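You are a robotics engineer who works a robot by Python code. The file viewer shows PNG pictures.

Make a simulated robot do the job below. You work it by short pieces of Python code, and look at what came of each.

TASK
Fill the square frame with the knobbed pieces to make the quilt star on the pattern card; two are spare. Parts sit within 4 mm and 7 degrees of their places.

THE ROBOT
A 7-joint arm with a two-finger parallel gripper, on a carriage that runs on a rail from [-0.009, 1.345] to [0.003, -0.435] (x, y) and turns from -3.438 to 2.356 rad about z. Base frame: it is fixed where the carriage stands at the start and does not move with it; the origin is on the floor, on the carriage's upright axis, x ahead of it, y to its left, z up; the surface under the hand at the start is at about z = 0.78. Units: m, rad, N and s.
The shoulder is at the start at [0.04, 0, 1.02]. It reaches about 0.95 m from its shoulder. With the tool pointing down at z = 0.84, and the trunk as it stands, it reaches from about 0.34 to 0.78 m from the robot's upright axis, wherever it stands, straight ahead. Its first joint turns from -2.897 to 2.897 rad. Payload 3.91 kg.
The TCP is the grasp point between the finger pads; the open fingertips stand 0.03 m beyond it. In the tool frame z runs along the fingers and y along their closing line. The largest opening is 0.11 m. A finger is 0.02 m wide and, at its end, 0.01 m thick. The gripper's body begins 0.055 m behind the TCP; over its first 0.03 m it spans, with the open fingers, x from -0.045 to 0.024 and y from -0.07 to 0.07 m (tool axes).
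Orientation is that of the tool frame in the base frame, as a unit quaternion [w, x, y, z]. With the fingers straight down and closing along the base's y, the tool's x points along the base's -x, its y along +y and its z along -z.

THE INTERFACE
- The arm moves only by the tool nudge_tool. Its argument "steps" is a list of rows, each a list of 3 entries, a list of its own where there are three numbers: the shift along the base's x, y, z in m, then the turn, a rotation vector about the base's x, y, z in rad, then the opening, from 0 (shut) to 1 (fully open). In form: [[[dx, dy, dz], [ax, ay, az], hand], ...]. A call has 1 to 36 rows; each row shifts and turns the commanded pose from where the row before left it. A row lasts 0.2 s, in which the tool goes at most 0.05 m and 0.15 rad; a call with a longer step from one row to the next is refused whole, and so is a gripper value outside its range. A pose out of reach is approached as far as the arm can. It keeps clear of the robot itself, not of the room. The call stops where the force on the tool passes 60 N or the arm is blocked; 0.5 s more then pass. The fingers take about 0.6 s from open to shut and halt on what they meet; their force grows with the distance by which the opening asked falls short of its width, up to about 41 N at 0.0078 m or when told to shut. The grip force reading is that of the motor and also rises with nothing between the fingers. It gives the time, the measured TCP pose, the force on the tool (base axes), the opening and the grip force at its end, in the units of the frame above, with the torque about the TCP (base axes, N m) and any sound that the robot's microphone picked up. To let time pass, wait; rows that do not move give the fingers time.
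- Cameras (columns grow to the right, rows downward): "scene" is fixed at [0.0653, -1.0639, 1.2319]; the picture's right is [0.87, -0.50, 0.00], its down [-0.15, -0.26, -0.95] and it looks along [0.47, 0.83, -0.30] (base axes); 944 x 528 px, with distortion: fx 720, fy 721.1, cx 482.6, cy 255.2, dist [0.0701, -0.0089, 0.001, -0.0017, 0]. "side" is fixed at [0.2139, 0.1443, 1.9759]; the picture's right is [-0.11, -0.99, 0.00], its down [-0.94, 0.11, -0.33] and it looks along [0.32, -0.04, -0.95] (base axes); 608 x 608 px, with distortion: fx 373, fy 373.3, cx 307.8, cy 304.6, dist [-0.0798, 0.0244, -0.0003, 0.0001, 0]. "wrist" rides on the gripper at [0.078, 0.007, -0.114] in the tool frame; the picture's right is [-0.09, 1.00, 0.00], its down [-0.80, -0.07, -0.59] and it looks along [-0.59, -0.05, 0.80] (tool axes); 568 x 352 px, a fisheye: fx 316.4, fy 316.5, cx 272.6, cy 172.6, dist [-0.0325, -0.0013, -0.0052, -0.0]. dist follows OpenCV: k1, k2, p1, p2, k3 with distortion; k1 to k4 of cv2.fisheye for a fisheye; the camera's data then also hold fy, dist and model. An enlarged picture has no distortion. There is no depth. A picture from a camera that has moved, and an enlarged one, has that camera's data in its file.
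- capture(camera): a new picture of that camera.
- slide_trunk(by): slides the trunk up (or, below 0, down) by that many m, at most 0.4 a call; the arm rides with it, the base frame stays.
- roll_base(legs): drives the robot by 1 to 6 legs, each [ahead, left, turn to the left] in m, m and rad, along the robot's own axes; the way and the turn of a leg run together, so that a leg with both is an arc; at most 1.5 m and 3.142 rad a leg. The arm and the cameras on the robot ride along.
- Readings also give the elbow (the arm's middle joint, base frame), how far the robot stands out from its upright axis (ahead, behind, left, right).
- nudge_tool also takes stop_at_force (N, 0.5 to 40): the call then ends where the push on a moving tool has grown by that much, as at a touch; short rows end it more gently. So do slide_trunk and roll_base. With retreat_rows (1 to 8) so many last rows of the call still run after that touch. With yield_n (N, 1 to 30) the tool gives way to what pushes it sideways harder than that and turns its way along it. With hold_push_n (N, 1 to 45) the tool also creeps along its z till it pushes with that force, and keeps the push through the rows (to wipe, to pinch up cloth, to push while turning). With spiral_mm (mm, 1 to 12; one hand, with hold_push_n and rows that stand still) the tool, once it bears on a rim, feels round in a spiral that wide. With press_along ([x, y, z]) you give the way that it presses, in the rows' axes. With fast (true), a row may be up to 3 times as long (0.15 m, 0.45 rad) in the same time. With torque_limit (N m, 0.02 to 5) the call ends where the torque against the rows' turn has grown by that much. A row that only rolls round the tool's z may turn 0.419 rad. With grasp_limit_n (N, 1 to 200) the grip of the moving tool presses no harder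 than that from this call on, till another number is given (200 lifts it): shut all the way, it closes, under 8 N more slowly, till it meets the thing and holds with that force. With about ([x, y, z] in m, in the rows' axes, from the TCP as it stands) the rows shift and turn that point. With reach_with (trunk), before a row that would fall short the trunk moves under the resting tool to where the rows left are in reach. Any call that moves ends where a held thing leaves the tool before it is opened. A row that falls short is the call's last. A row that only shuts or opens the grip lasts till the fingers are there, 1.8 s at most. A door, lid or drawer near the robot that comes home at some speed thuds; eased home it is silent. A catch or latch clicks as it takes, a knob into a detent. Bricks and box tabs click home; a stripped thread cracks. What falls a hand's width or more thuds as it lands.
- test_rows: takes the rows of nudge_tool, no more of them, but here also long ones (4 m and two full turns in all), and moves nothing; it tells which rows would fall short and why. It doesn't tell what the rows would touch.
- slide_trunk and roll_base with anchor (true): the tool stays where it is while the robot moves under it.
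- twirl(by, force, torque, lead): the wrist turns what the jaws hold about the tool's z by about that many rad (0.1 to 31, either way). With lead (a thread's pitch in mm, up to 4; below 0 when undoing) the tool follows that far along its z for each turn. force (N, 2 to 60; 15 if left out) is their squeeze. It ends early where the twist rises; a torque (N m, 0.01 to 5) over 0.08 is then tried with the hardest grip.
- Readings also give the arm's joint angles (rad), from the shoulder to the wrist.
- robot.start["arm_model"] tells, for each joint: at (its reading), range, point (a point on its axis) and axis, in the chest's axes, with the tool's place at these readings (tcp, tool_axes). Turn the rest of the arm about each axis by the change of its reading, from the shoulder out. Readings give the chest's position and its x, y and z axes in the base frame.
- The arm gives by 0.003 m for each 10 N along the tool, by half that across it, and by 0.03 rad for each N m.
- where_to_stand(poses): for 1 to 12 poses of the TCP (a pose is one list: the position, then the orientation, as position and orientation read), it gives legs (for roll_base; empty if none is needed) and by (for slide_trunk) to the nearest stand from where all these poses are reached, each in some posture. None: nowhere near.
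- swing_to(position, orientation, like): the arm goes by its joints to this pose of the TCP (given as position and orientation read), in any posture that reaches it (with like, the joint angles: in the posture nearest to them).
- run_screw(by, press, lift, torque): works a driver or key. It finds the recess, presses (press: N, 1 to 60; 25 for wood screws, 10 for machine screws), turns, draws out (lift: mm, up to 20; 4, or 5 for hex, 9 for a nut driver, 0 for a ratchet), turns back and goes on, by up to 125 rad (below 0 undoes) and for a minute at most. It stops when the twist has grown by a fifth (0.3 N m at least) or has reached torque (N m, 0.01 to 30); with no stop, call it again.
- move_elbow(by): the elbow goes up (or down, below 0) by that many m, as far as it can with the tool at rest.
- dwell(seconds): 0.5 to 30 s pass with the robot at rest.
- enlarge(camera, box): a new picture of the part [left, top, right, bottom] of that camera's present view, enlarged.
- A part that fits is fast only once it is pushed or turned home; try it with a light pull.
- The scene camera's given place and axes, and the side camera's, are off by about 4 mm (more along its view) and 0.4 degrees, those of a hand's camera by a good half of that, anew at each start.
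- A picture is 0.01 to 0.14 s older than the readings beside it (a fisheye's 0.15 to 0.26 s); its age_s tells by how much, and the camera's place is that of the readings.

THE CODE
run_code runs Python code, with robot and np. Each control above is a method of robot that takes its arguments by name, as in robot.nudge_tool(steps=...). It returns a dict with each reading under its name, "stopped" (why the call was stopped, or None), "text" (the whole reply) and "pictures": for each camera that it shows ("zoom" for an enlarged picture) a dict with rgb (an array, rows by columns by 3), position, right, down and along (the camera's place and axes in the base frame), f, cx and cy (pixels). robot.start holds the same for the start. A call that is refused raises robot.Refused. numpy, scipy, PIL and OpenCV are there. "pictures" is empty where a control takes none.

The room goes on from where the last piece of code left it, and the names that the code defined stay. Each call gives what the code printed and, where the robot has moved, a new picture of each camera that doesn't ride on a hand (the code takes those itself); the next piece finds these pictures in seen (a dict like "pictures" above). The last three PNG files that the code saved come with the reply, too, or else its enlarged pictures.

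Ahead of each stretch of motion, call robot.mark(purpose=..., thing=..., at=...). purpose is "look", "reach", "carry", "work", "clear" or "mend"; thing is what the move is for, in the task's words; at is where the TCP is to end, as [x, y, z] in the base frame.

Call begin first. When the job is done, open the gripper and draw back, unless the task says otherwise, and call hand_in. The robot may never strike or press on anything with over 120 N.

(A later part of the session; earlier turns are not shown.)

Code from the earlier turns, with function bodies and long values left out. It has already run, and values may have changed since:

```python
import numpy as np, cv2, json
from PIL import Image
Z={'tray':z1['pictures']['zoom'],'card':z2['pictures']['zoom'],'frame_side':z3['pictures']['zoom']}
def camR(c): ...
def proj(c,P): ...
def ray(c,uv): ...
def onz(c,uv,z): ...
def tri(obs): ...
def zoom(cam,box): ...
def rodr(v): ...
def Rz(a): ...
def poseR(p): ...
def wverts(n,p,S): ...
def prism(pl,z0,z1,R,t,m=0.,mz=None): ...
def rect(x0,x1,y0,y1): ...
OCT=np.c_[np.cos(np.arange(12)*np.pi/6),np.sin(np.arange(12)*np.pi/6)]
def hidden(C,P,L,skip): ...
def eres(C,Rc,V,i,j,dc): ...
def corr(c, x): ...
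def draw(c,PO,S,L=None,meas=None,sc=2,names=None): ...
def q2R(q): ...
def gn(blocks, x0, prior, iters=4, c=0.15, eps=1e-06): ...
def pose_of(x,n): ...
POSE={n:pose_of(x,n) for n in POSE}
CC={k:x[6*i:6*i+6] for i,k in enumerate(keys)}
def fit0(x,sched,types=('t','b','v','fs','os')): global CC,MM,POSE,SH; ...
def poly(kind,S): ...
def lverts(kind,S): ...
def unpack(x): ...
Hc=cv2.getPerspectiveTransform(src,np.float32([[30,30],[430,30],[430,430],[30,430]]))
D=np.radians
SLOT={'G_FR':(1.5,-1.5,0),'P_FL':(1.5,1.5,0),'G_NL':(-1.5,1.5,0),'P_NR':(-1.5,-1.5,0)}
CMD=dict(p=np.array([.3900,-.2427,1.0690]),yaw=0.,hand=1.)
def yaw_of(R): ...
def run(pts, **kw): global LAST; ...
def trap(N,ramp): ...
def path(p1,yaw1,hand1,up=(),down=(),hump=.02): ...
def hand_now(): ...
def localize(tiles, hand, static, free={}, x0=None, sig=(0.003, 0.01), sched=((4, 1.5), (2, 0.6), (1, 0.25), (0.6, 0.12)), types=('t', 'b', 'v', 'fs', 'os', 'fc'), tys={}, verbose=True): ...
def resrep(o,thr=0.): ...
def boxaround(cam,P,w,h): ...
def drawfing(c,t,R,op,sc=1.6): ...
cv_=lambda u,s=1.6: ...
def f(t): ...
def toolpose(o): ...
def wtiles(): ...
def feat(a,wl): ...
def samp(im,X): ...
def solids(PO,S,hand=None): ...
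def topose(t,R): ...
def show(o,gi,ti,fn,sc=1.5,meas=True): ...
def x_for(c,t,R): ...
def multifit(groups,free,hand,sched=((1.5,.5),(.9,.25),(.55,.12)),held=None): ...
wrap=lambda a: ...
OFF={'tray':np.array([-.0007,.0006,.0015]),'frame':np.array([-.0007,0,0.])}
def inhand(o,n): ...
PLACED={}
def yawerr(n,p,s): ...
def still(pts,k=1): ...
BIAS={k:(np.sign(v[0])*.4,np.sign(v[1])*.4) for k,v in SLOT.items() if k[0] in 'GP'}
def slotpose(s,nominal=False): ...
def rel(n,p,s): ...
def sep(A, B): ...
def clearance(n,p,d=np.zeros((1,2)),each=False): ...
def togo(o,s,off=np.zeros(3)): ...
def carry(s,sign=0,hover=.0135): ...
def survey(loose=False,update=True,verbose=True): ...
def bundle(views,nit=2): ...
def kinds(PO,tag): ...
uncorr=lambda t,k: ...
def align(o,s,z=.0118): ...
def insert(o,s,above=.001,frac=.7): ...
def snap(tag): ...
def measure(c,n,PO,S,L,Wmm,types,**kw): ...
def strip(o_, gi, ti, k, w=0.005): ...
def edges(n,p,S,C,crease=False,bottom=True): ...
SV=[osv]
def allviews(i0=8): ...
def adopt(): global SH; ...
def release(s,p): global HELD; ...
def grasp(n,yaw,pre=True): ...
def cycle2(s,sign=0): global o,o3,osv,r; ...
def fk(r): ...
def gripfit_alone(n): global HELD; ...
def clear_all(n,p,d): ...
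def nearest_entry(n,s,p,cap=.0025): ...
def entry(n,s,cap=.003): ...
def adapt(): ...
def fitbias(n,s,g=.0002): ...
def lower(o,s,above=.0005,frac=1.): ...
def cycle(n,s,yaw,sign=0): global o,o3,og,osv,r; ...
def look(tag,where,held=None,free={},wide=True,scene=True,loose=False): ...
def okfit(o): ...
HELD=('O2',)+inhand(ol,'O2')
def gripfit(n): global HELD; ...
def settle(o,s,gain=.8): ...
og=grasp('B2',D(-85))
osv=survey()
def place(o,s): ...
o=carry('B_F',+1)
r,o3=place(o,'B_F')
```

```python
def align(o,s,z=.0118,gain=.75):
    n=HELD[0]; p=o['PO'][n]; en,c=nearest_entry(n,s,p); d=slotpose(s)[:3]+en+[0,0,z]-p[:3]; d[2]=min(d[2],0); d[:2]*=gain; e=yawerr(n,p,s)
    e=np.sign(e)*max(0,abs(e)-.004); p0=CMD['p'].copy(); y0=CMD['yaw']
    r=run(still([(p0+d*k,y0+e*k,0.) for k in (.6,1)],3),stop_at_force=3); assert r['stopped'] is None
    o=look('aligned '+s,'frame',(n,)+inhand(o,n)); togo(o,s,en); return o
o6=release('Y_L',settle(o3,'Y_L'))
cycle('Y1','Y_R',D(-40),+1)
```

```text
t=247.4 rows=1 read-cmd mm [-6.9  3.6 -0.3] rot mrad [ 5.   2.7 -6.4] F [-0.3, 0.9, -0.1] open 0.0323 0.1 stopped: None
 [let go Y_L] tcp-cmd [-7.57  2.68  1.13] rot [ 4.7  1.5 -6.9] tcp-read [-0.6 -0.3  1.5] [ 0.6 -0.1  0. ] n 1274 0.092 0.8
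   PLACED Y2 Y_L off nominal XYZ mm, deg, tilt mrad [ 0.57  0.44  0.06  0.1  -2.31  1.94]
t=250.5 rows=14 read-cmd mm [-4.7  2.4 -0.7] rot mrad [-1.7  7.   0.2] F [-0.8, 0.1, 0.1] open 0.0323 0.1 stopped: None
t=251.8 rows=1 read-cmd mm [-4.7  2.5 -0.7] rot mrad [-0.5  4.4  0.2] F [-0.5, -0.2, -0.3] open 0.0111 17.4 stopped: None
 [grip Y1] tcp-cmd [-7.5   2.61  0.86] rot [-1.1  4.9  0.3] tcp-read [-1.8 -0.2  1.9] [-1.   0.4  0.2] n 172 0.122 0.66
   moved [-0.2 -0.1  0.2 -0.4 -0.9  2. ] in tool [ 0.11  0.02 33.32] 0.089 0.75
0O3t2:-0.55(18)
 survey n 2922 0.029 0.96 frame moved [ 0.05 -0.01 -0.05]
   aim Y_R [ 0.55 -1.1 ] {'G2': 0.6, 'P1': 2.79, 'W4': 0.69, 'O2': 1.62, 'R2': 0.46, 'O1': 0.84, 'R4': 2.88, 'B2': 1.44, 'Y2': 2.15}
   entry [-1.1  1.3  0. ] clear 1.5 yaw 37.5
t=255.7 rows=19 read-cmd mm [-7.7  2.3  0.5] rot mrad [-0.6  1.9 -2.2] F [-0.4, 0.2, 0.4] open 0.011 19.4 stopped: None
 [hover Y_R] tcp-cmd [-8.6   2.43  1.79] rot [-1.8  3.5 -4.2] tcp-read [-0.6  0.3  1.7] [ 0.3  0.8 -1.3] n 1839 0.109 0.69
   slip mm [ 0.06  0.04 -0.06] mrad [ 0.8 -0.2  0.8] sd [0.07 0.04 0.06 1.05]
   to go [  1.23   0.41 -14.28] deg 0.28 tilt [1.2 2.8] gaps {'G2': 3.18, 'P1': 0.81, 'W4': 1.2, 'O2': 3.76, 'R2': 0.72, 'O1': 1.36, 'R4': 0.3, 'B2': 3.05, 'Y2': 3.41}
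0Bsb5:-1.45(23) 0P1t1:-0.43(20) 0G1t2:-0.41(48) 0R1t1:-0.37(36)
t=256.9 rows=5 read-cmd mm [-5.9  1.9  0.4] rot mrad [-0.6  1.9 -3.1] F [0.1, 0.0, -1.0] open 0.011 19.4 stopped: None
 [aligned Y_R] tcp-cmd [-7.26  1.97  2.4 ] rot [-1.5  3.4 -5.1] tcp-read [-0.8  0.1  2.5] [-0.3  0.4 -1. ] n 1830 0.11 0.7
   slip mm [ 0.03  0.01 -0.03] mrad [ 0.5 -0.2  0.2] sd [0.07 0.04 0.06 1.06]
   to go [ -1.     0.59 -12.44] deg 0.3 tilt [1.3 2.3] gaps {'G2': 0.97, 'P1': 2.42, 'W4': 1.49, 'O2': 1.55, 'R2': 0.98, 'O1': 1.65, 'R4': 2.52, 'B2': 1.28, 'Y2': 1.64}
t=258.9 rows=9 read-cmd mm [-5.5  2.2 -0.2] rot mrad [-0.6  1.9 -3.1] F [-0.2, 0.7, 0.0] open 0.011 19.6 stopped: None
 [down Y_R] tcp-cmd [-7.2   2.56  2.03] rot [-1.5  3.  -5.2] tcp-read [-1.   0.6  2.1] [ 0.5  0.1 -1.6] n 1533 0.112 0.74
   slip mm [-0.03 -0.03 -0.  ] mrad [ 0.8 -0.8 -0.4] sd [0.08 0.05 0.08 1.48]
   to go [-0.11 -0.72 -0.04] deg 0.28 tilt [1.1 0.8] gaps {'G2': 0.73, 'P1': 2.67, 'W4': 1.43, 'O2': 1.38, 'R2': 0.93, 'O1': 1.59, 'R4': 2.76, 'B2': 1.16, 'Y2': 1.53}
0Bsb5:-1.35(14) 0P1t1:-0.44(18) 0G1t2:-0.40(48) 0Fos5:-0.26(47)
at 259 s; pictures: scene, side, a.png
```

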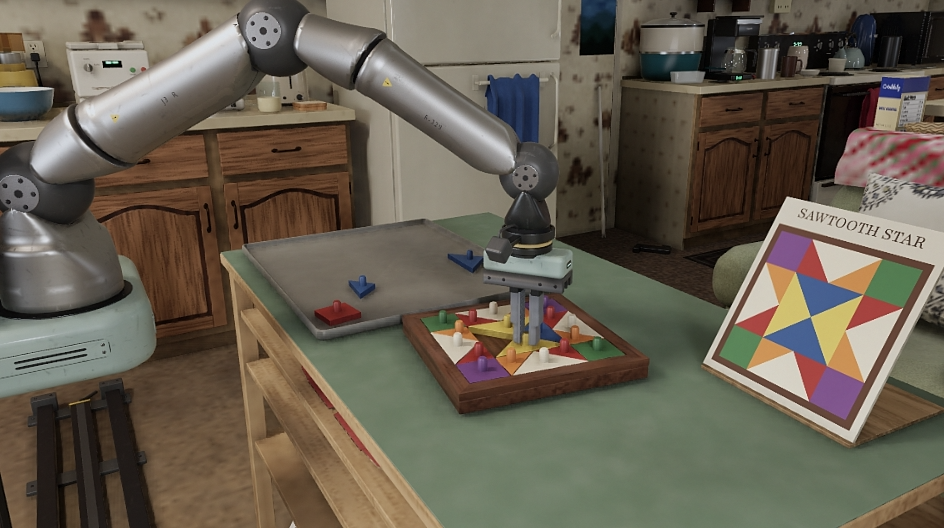

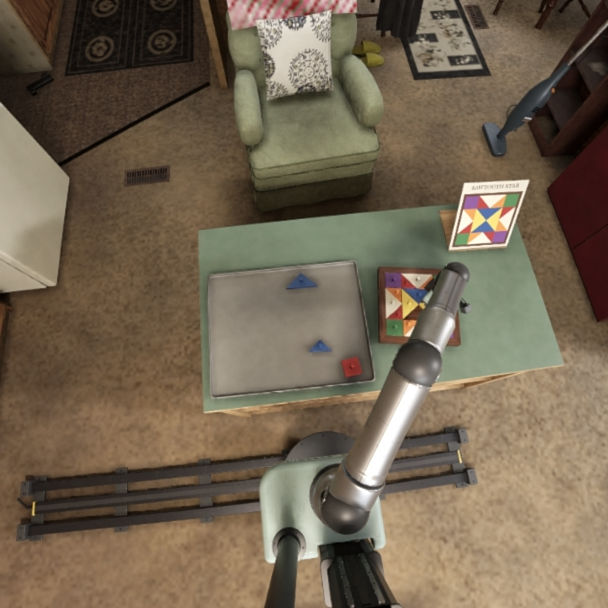

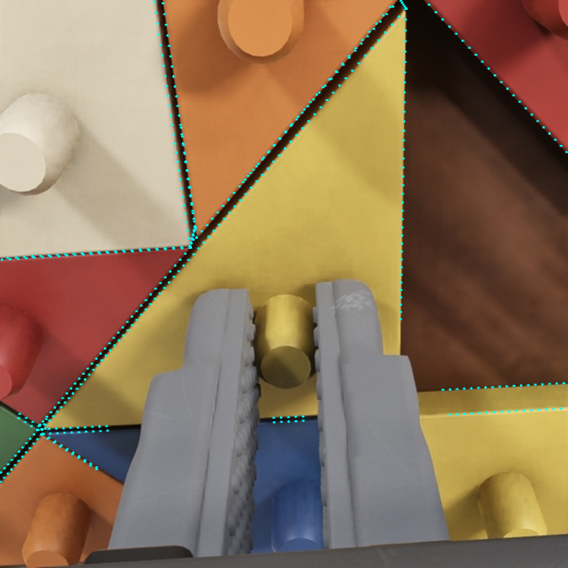

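```python
o6=release('Y_R',settle(o3,'Y_R'))
adapt(); og=grasp('B1',D(30)); resrep(og,.25); assert og['inl']>.7
osv=survey(verbose=False); SV.append(osv)
en,c=entry('B1','B_N'); BIAS['B_N']=tuple(np.array(BIAS['B_N'])+Rz(POSE['F'][3])[:2,:2].T@en[:2]*1000); print(BIAS['B_N'],c)
adapt(); o=carry('B_N'); resrep(o,.25); show(o,0,1,'a.png',1.3)
```

```text
t=259.5 rows=1 read-cmd mm [-5.5  2.2 -0.1] rot mrad [-0.6  1.9 -3.1] F [0.4, 0.1, 0.2] open 0.032 0.1 stopped: None
 [let go Y_R] tcp-cmd [-7.13  2.6   2.11] rot [-1.9  3.4 -5.1] tcp-read [-1.   0.6  2.2] [ 0.1  0.4 -1.5] n 1439 0.112 0.74
   PLACED Y1 Y_R off nominal XYZ mm, deg, tilt mrad [ 0.6  -0.38 -0.18 -0.31  0.02 -2.78]
t=263.5 rows=18 read-cmd mm [-6.9  1.7 -0.3] rot mrad [-1.   3.9 -3.6] F [-0.4, 0.2, -0.3] open 0.032 0.0 stopped: None
t=265.0 rows=1 read-cmd mm [-6.9  1.9 -0.1] rot mrad [-3.   3.3 -3.6] F [0.3, 0.1, 0.6] open 0.0113 19.1 stopped: None
   moved [ 0.   0.2  0.1 -2.4  0.5  0.1] in tool [ 0.32  0.1  33.06] 0.047 0.89 tcp-cmd [-7.0409  2.748   1.2029] [0.2336 0.2958 0.201 ]

 survey n 3129 0.029 0.96 frame moved [ 0.05 -0.01 -0.05]
(np.float64(-0.13241373869073783), np.float64(0.21314806422352547)) 0.0016309832198075913
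   entry [0. 0. 0.] clear 1.63 yaw 22.4
t=268.9 rows=19 read-cmd mm [-6.   4.3  0.1] rot mrad [-5.5  7.1  1.4] F [0.5, 0.7, -0.9] open 0.0111 18.6 stopped: None
 [hover B_N] tcp-cmd [-6.58  3.03  1.49] rot [-4.4  6.7  0.3] tcp-read [-0.4 -0.8  1.6] [-0.2  0.5 -0.2] n 1902 0.093 0.74
   slip mm [ 0.06  0.02 -0.04] mrad [-1.4 -0.3 -0.5] sd [0.04 0.05 0.06 0.9 ]
   to go [ -0.29  -0.41 -13.11] deg -0.05 tilt [-0.4  2.6] gaps {'P1': 2.33, 'G1': 1.27, 'W1': 2.07, 'O1': 3.38, 'R4': 1.88, 'O4': 1.8, 'R1': 1.57, 'B2': 2.05, 'Y2': 1.24, 'Y1': 1.79}
0G1t2:-0.44(48)
at 269 s; pictures: scene, side, a.png
```

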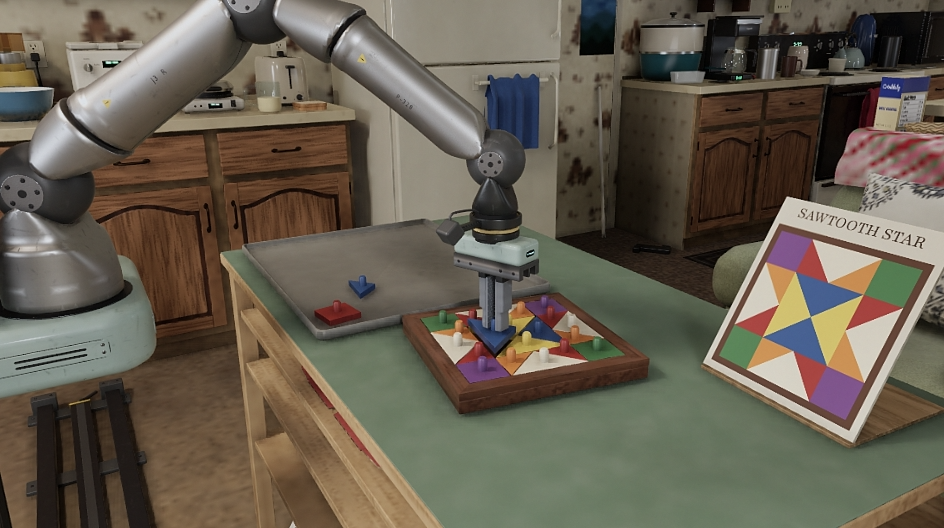

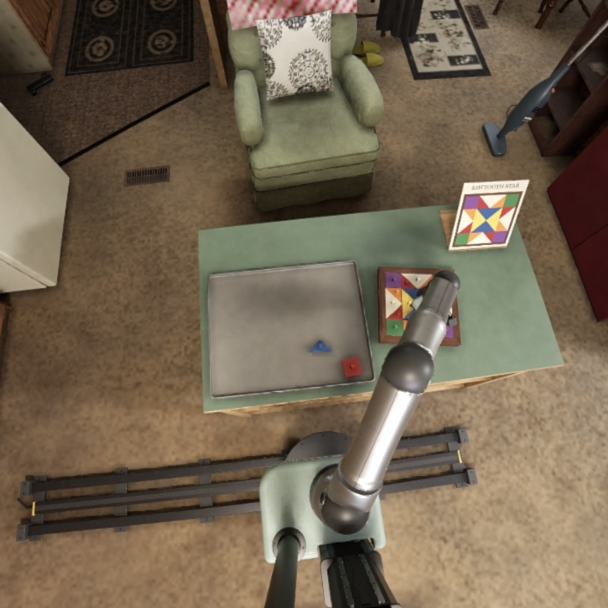

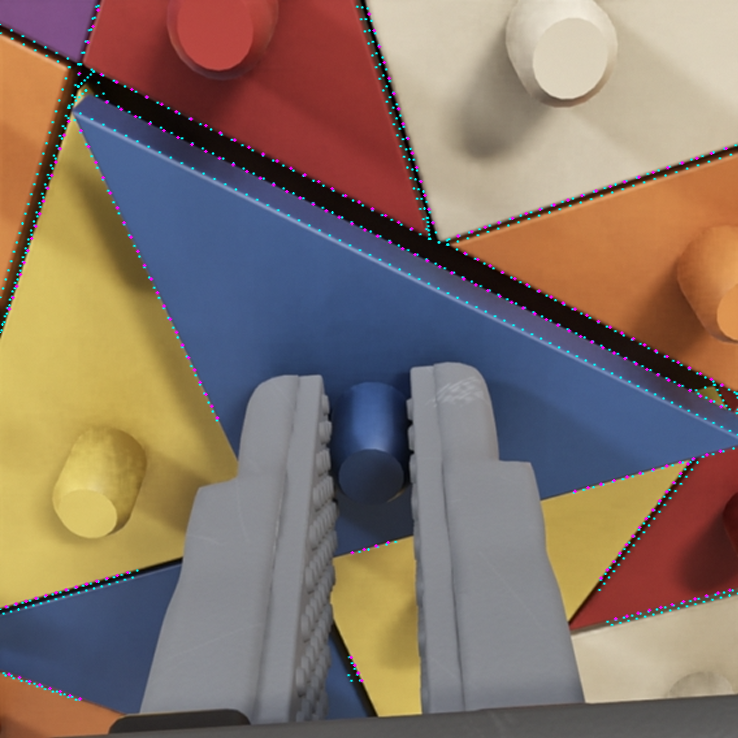

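```python
r,o3=insert(o,'B_N',frac=.5,above=.0004); resrep(o3,.25); show(o3,0,1,'a.png',1.,False)
```

```text
t=270.9 rows=9 read-cmd mm [-5.4  2.5  1. ] rot mrad [-5.5  7.1  1.4] F [0.1, -0.3, -1.3] open 0.0111 18.9 stopped: None
 [down B_N] tcp-cmd [-6.41  3.3   1.32] rot [-4.9  7.1  0.1] tcp-read [-1.1  0.3  0.9] [ 0.4  1.4 -1.2] n 1606 0.08 0.77
   slip mm [-0.08 -0.04 -0.09] mrad [-0.8  0.1 -0.1] sd [0.08 0.06 0.09 1.34]
   to go [-0.4  -0.45 -0.31] deg -0.04 tilt [-0.2  3.3] gaps {'P1': 2.39, 'G1': 1.21, 'W1': 2.16, 'O1': 3.44, 'R4': 1.96, 'O4': 1.9, 'R1': 1.51, 'B2': 2.02, 'Y2': 1.14, 'Y1': 1.78}
0G1t2:-0.47(48)
at 271 s; pictures: scene, side, a.png
```

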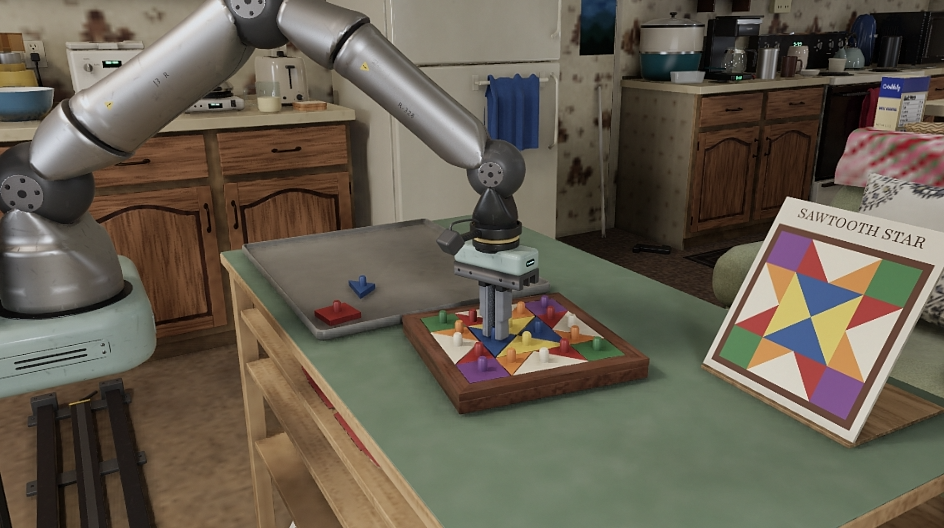

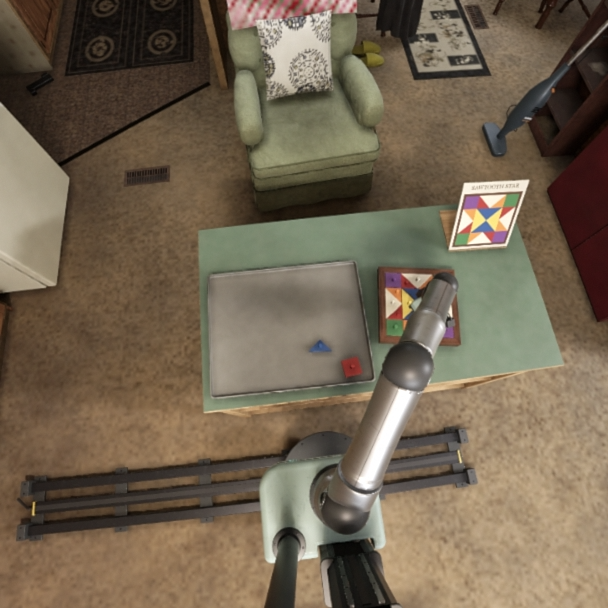

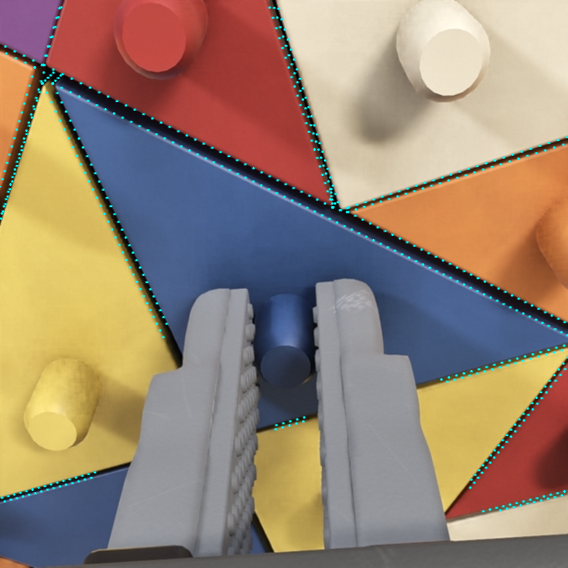

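```python
o6=release('B_N',settle(o3,'B_N'))
end=np.array([.45,-.03,1.0])
robot.mark(purpose='clear',thing='quilt star in the frame',at=[float(a) for a in end])
r=run(path(end-OFF['frame'],CMD['yaw'],1.,up=(.01,.022,.03),hump=.015))
osv=survey(loose=True,update=False)
E=np.array([rel(n,osv['PO'][n],s) for n,s in PLACED.items()])
print(len(PLACED),set(PLACED.values())==set(SLOT),all(n[0]==s[0] for n,s in PLACED.items()),'max xy',np.hypot(E[:,0],E[:,1]).max(),'max z',abs(E[:,2]).max(),'max deg',abs(E[:,3]).max(),'tilt',abs(E[:,4:]).max())
c=osv['groups'][0]['tiles'][0]; g=np.linspace(.1265,-.1265,460); X_,Y_=np.meshgrid(g,g,indexing='ij'); F=POSE['F']
uv=proj(c,np.c_[X_.ravel(),Y_.ravel(),0*X_.ravel()]@Rz(F[3]).T+F[:3]).reshape(460,460,2).astype(np.float32)
Image.fromarray(np.concatenate([cv2.warpPerspective(Z['card']['rgb'],Hc,(460,460)),cv2.remap(c['rgb'],uv[...,0],uv[...,1],cv2.INTER_CUBIC)],1)).save('a.png')
Image.fromarray(zoom('scene',[390,270,670,426])['rgb']).save('b.png')
```

```text
t=271.5 rows=1 read-cmd mm [-5.5  2.4  1.1] rot mrad [3.9 0.8 1.4] F [0.3, -0.6, -0.6] open 0.0321 0.1 stopped: None
 [let go B_N] tcp-cmd [-6.63  2.91  1.43] rot [2.4 2.4 0.4] tcp-read [-0.9  0.2  1.2] [-0.5  0.6 -1. ] n 1512 0.099 0.77
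   PLACED B1 B_N off nominal XYZ mm, deg, tilt mrad [ 0.17  1.    0.05  0.15 -1.03 -2.53]
t=274.2 rows=11 read-cmd mm [-6.8  0.5  1.1] rot mrad [-2.  -0.4 -2.6] F [0.2, -0.2, -0.2] open 0.1102 0.2 stopped: None
 survey n 2890 0.022 0.98 frame moved [ 0.06 -0.01 -0.06]
    G2 G_FR [-0.55 -0.58  0.08 -0.43 -1.41 -0.34] change [-0.09  0.03 -0.34]
    P2 P_FL [ 0.68 -0.18 -0.02 -0.1   1.73  0.55] change [ 0.03 -0.04  0.99]
    P1 P_NR [-0.79 -0.34  0.    0.1   1.39  0.01] change [-0.   -0.04  0.78]
    G1 G_NL [-0.11  0.45 -0.06  0.07  0.62  0.96] change [-0.19  0.03 -0.23]
    W4 W_R [ 0.36 -0.86 -0.   -0.02  0.74 -2.75] change [-0.09 -0.02 -1.07]
    W3 W_L [-0.75  0.61 -0.   -0.05 -0.01 -0.04] change [-0.   -0.    0.01]
    W2 W_F [ 0.11  0.01  0.04  0.23 -0.15 -0.84] change [-0.06 -0.08 -0.3 ]
    W1 W_N [-1.09 -0.44  0.13 -0.15 -4.49  3.96] change [-0.05  0.06 -1.84]
    O2 O_F [ 0.14 -0.04  0.09  0.04  0.79 -2.46] change [-0.23  0.05  1.33]
    R3 R_F [ 1.79  0.6   0.02  0.35 -0.15  2.34] change [-0.    0.01  0.45]
    R2 R_R [-0.51 -0.68  0.01 -0.01 -0.7  -2.4 ] change [-0.03  0.04 -0.67]
    O1 O_R [-0.71 -1.28  0.01  0.19  0.12  0.66] change [-0.    0.   -0.09]
    R4 R_N [-0.85 -0.94 -0.04  0.08  2.51  2.96] change [ 0.1   0.02 -0.  ]
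    O4 O_N [-0.94 -0.03 -0.15 -0.31  4.74  1.44] change [0.16 0.04 3.8 ]
    R1 R_L [-1.12  0.78  0.04 -0.08  0.05 -0.14] change [0.   0.   0.01]
    O3 O_L [-0.23  1.5   0.06 -0.58 -1.76  2.24] change [-0.01  0.02 -0.84]
    B2 B_F [ 1.31 -0.43  0.03  0.16  7.72 16.45] change [ 0.34 -0.15  7.11]
    Y2 Y_L [ 0.75  0.6  -0.07  0.03  0.33 -0.05] change [-0.02  0.03 -0.09]
    Y1 Y_R [ 0.62 -0.5  -0.02 -0.17 -0.34  0.86] change [0.02 0.02 0.33]
    B1 B_N [ 0.83  1.28 -0.26  0.01 -3.28  2.93] change [ 0.7   0.17 -2.5 ]
20 True True max xy 1.8878824115924169 max z 0.26 max deg 0.58 tilt 16.45
at 274 s; pictures: scene, side, a.png, b.png
```

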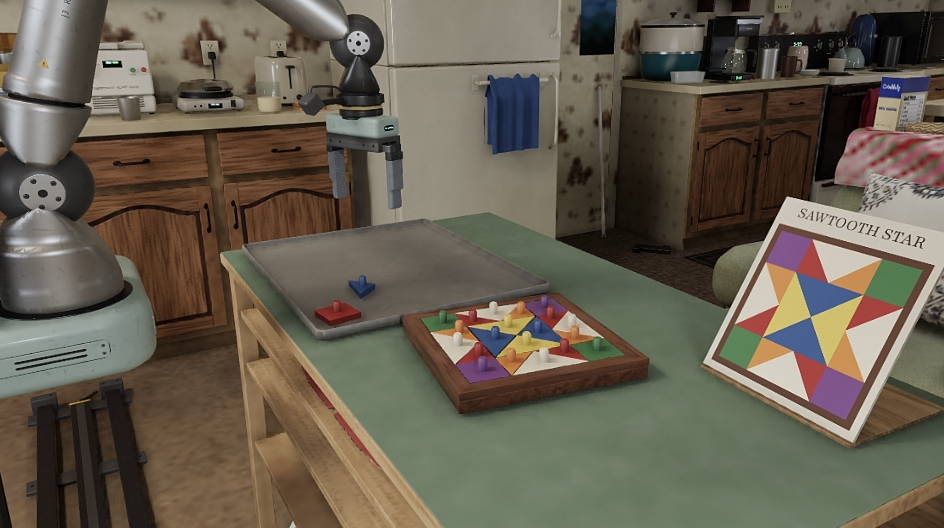

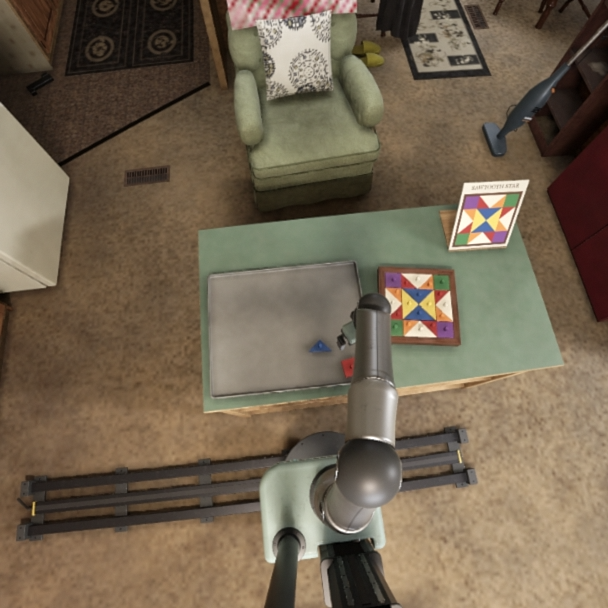

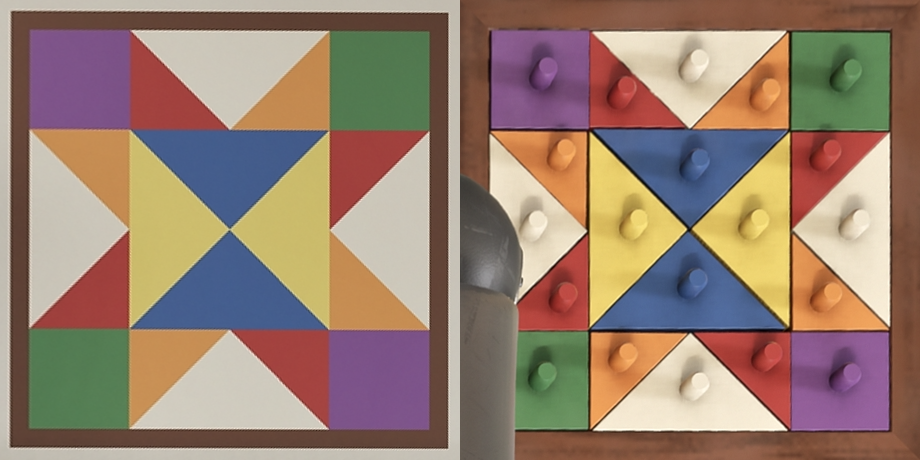

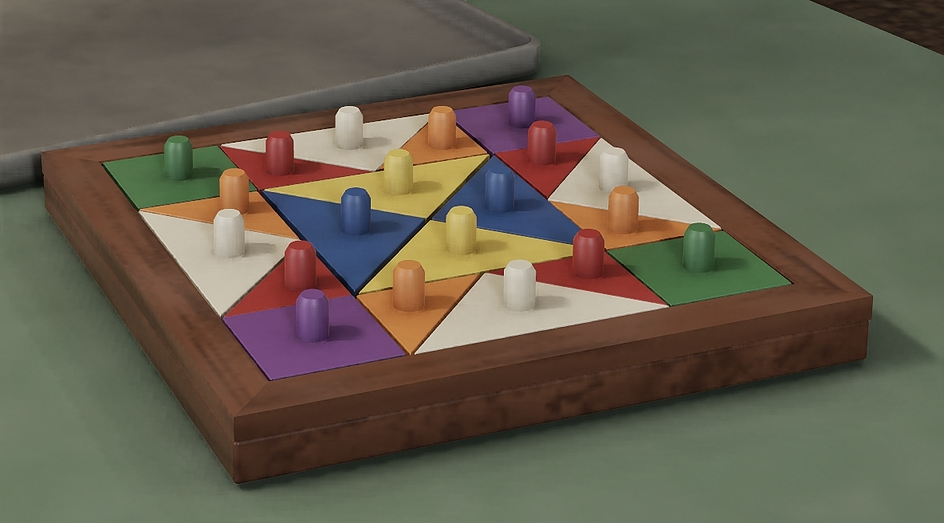

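```python
zb=corr(zoom('scene',boxaround('scene',POSE['B2'][:3],157,88)),CC['scene'])
im=(255*(cv2.resize(zb['rgb'],None,fx=1.6,fy=1.6,interpolation=cv2.INTER_CUBIC)/255.)**.75).astype(np.uint8)
for n in PLACED:
    for u in (proj(zb,np.c_[OCT*.0043,np.ones(12)*.018]+POSE[n][:3])+.5)*1.6-.5: cv2.circle(im,(int(round(u[0])),int(round(u[1]))),1,(0,255,255),-1)
Image.fromarray(im).save('a.png')
```

```text
at 274 s; pictures: a.png
```

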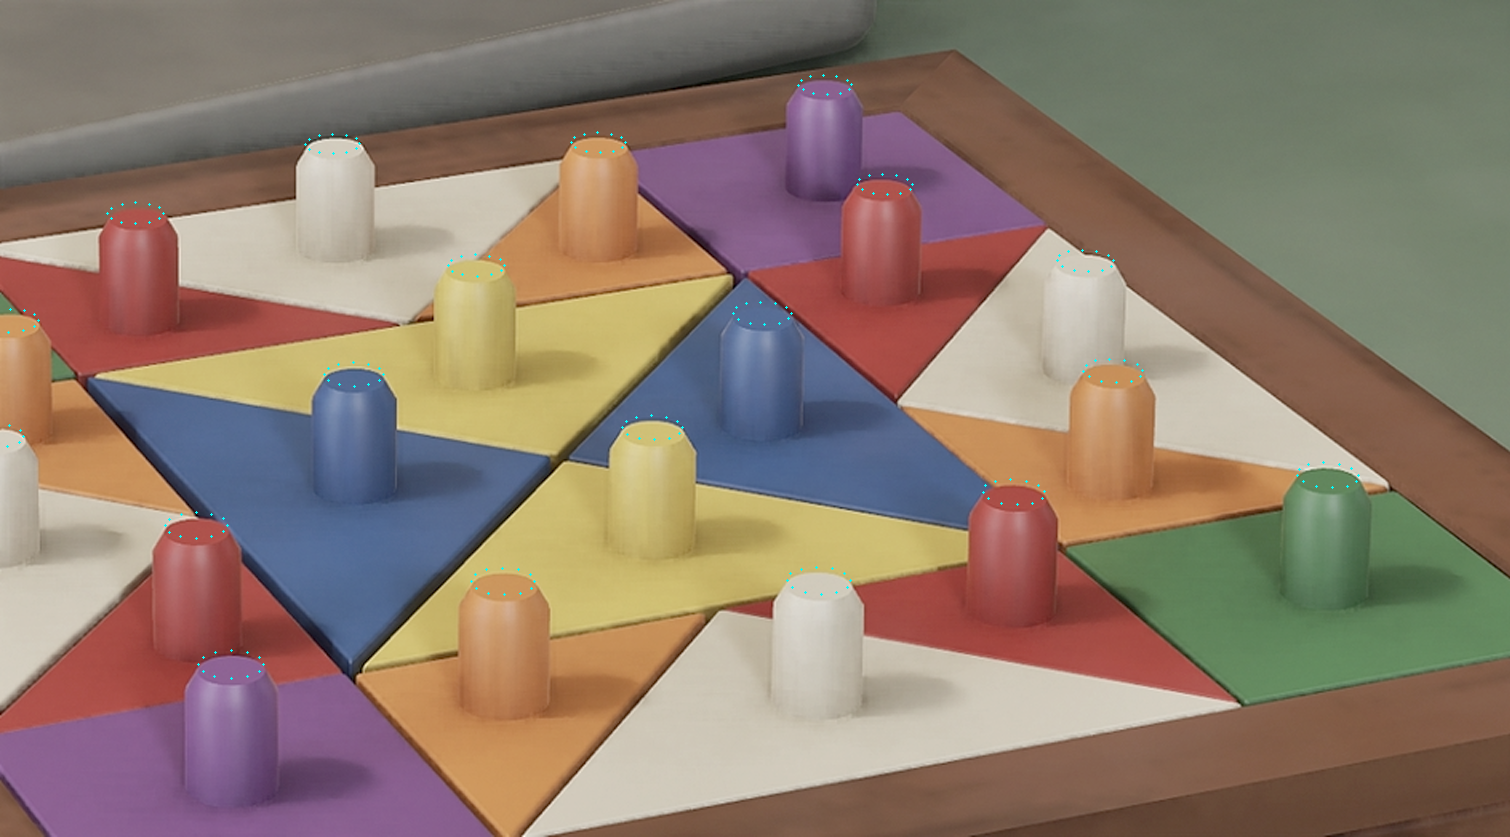

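Request:
hand_in()

```text
Handed in.
```

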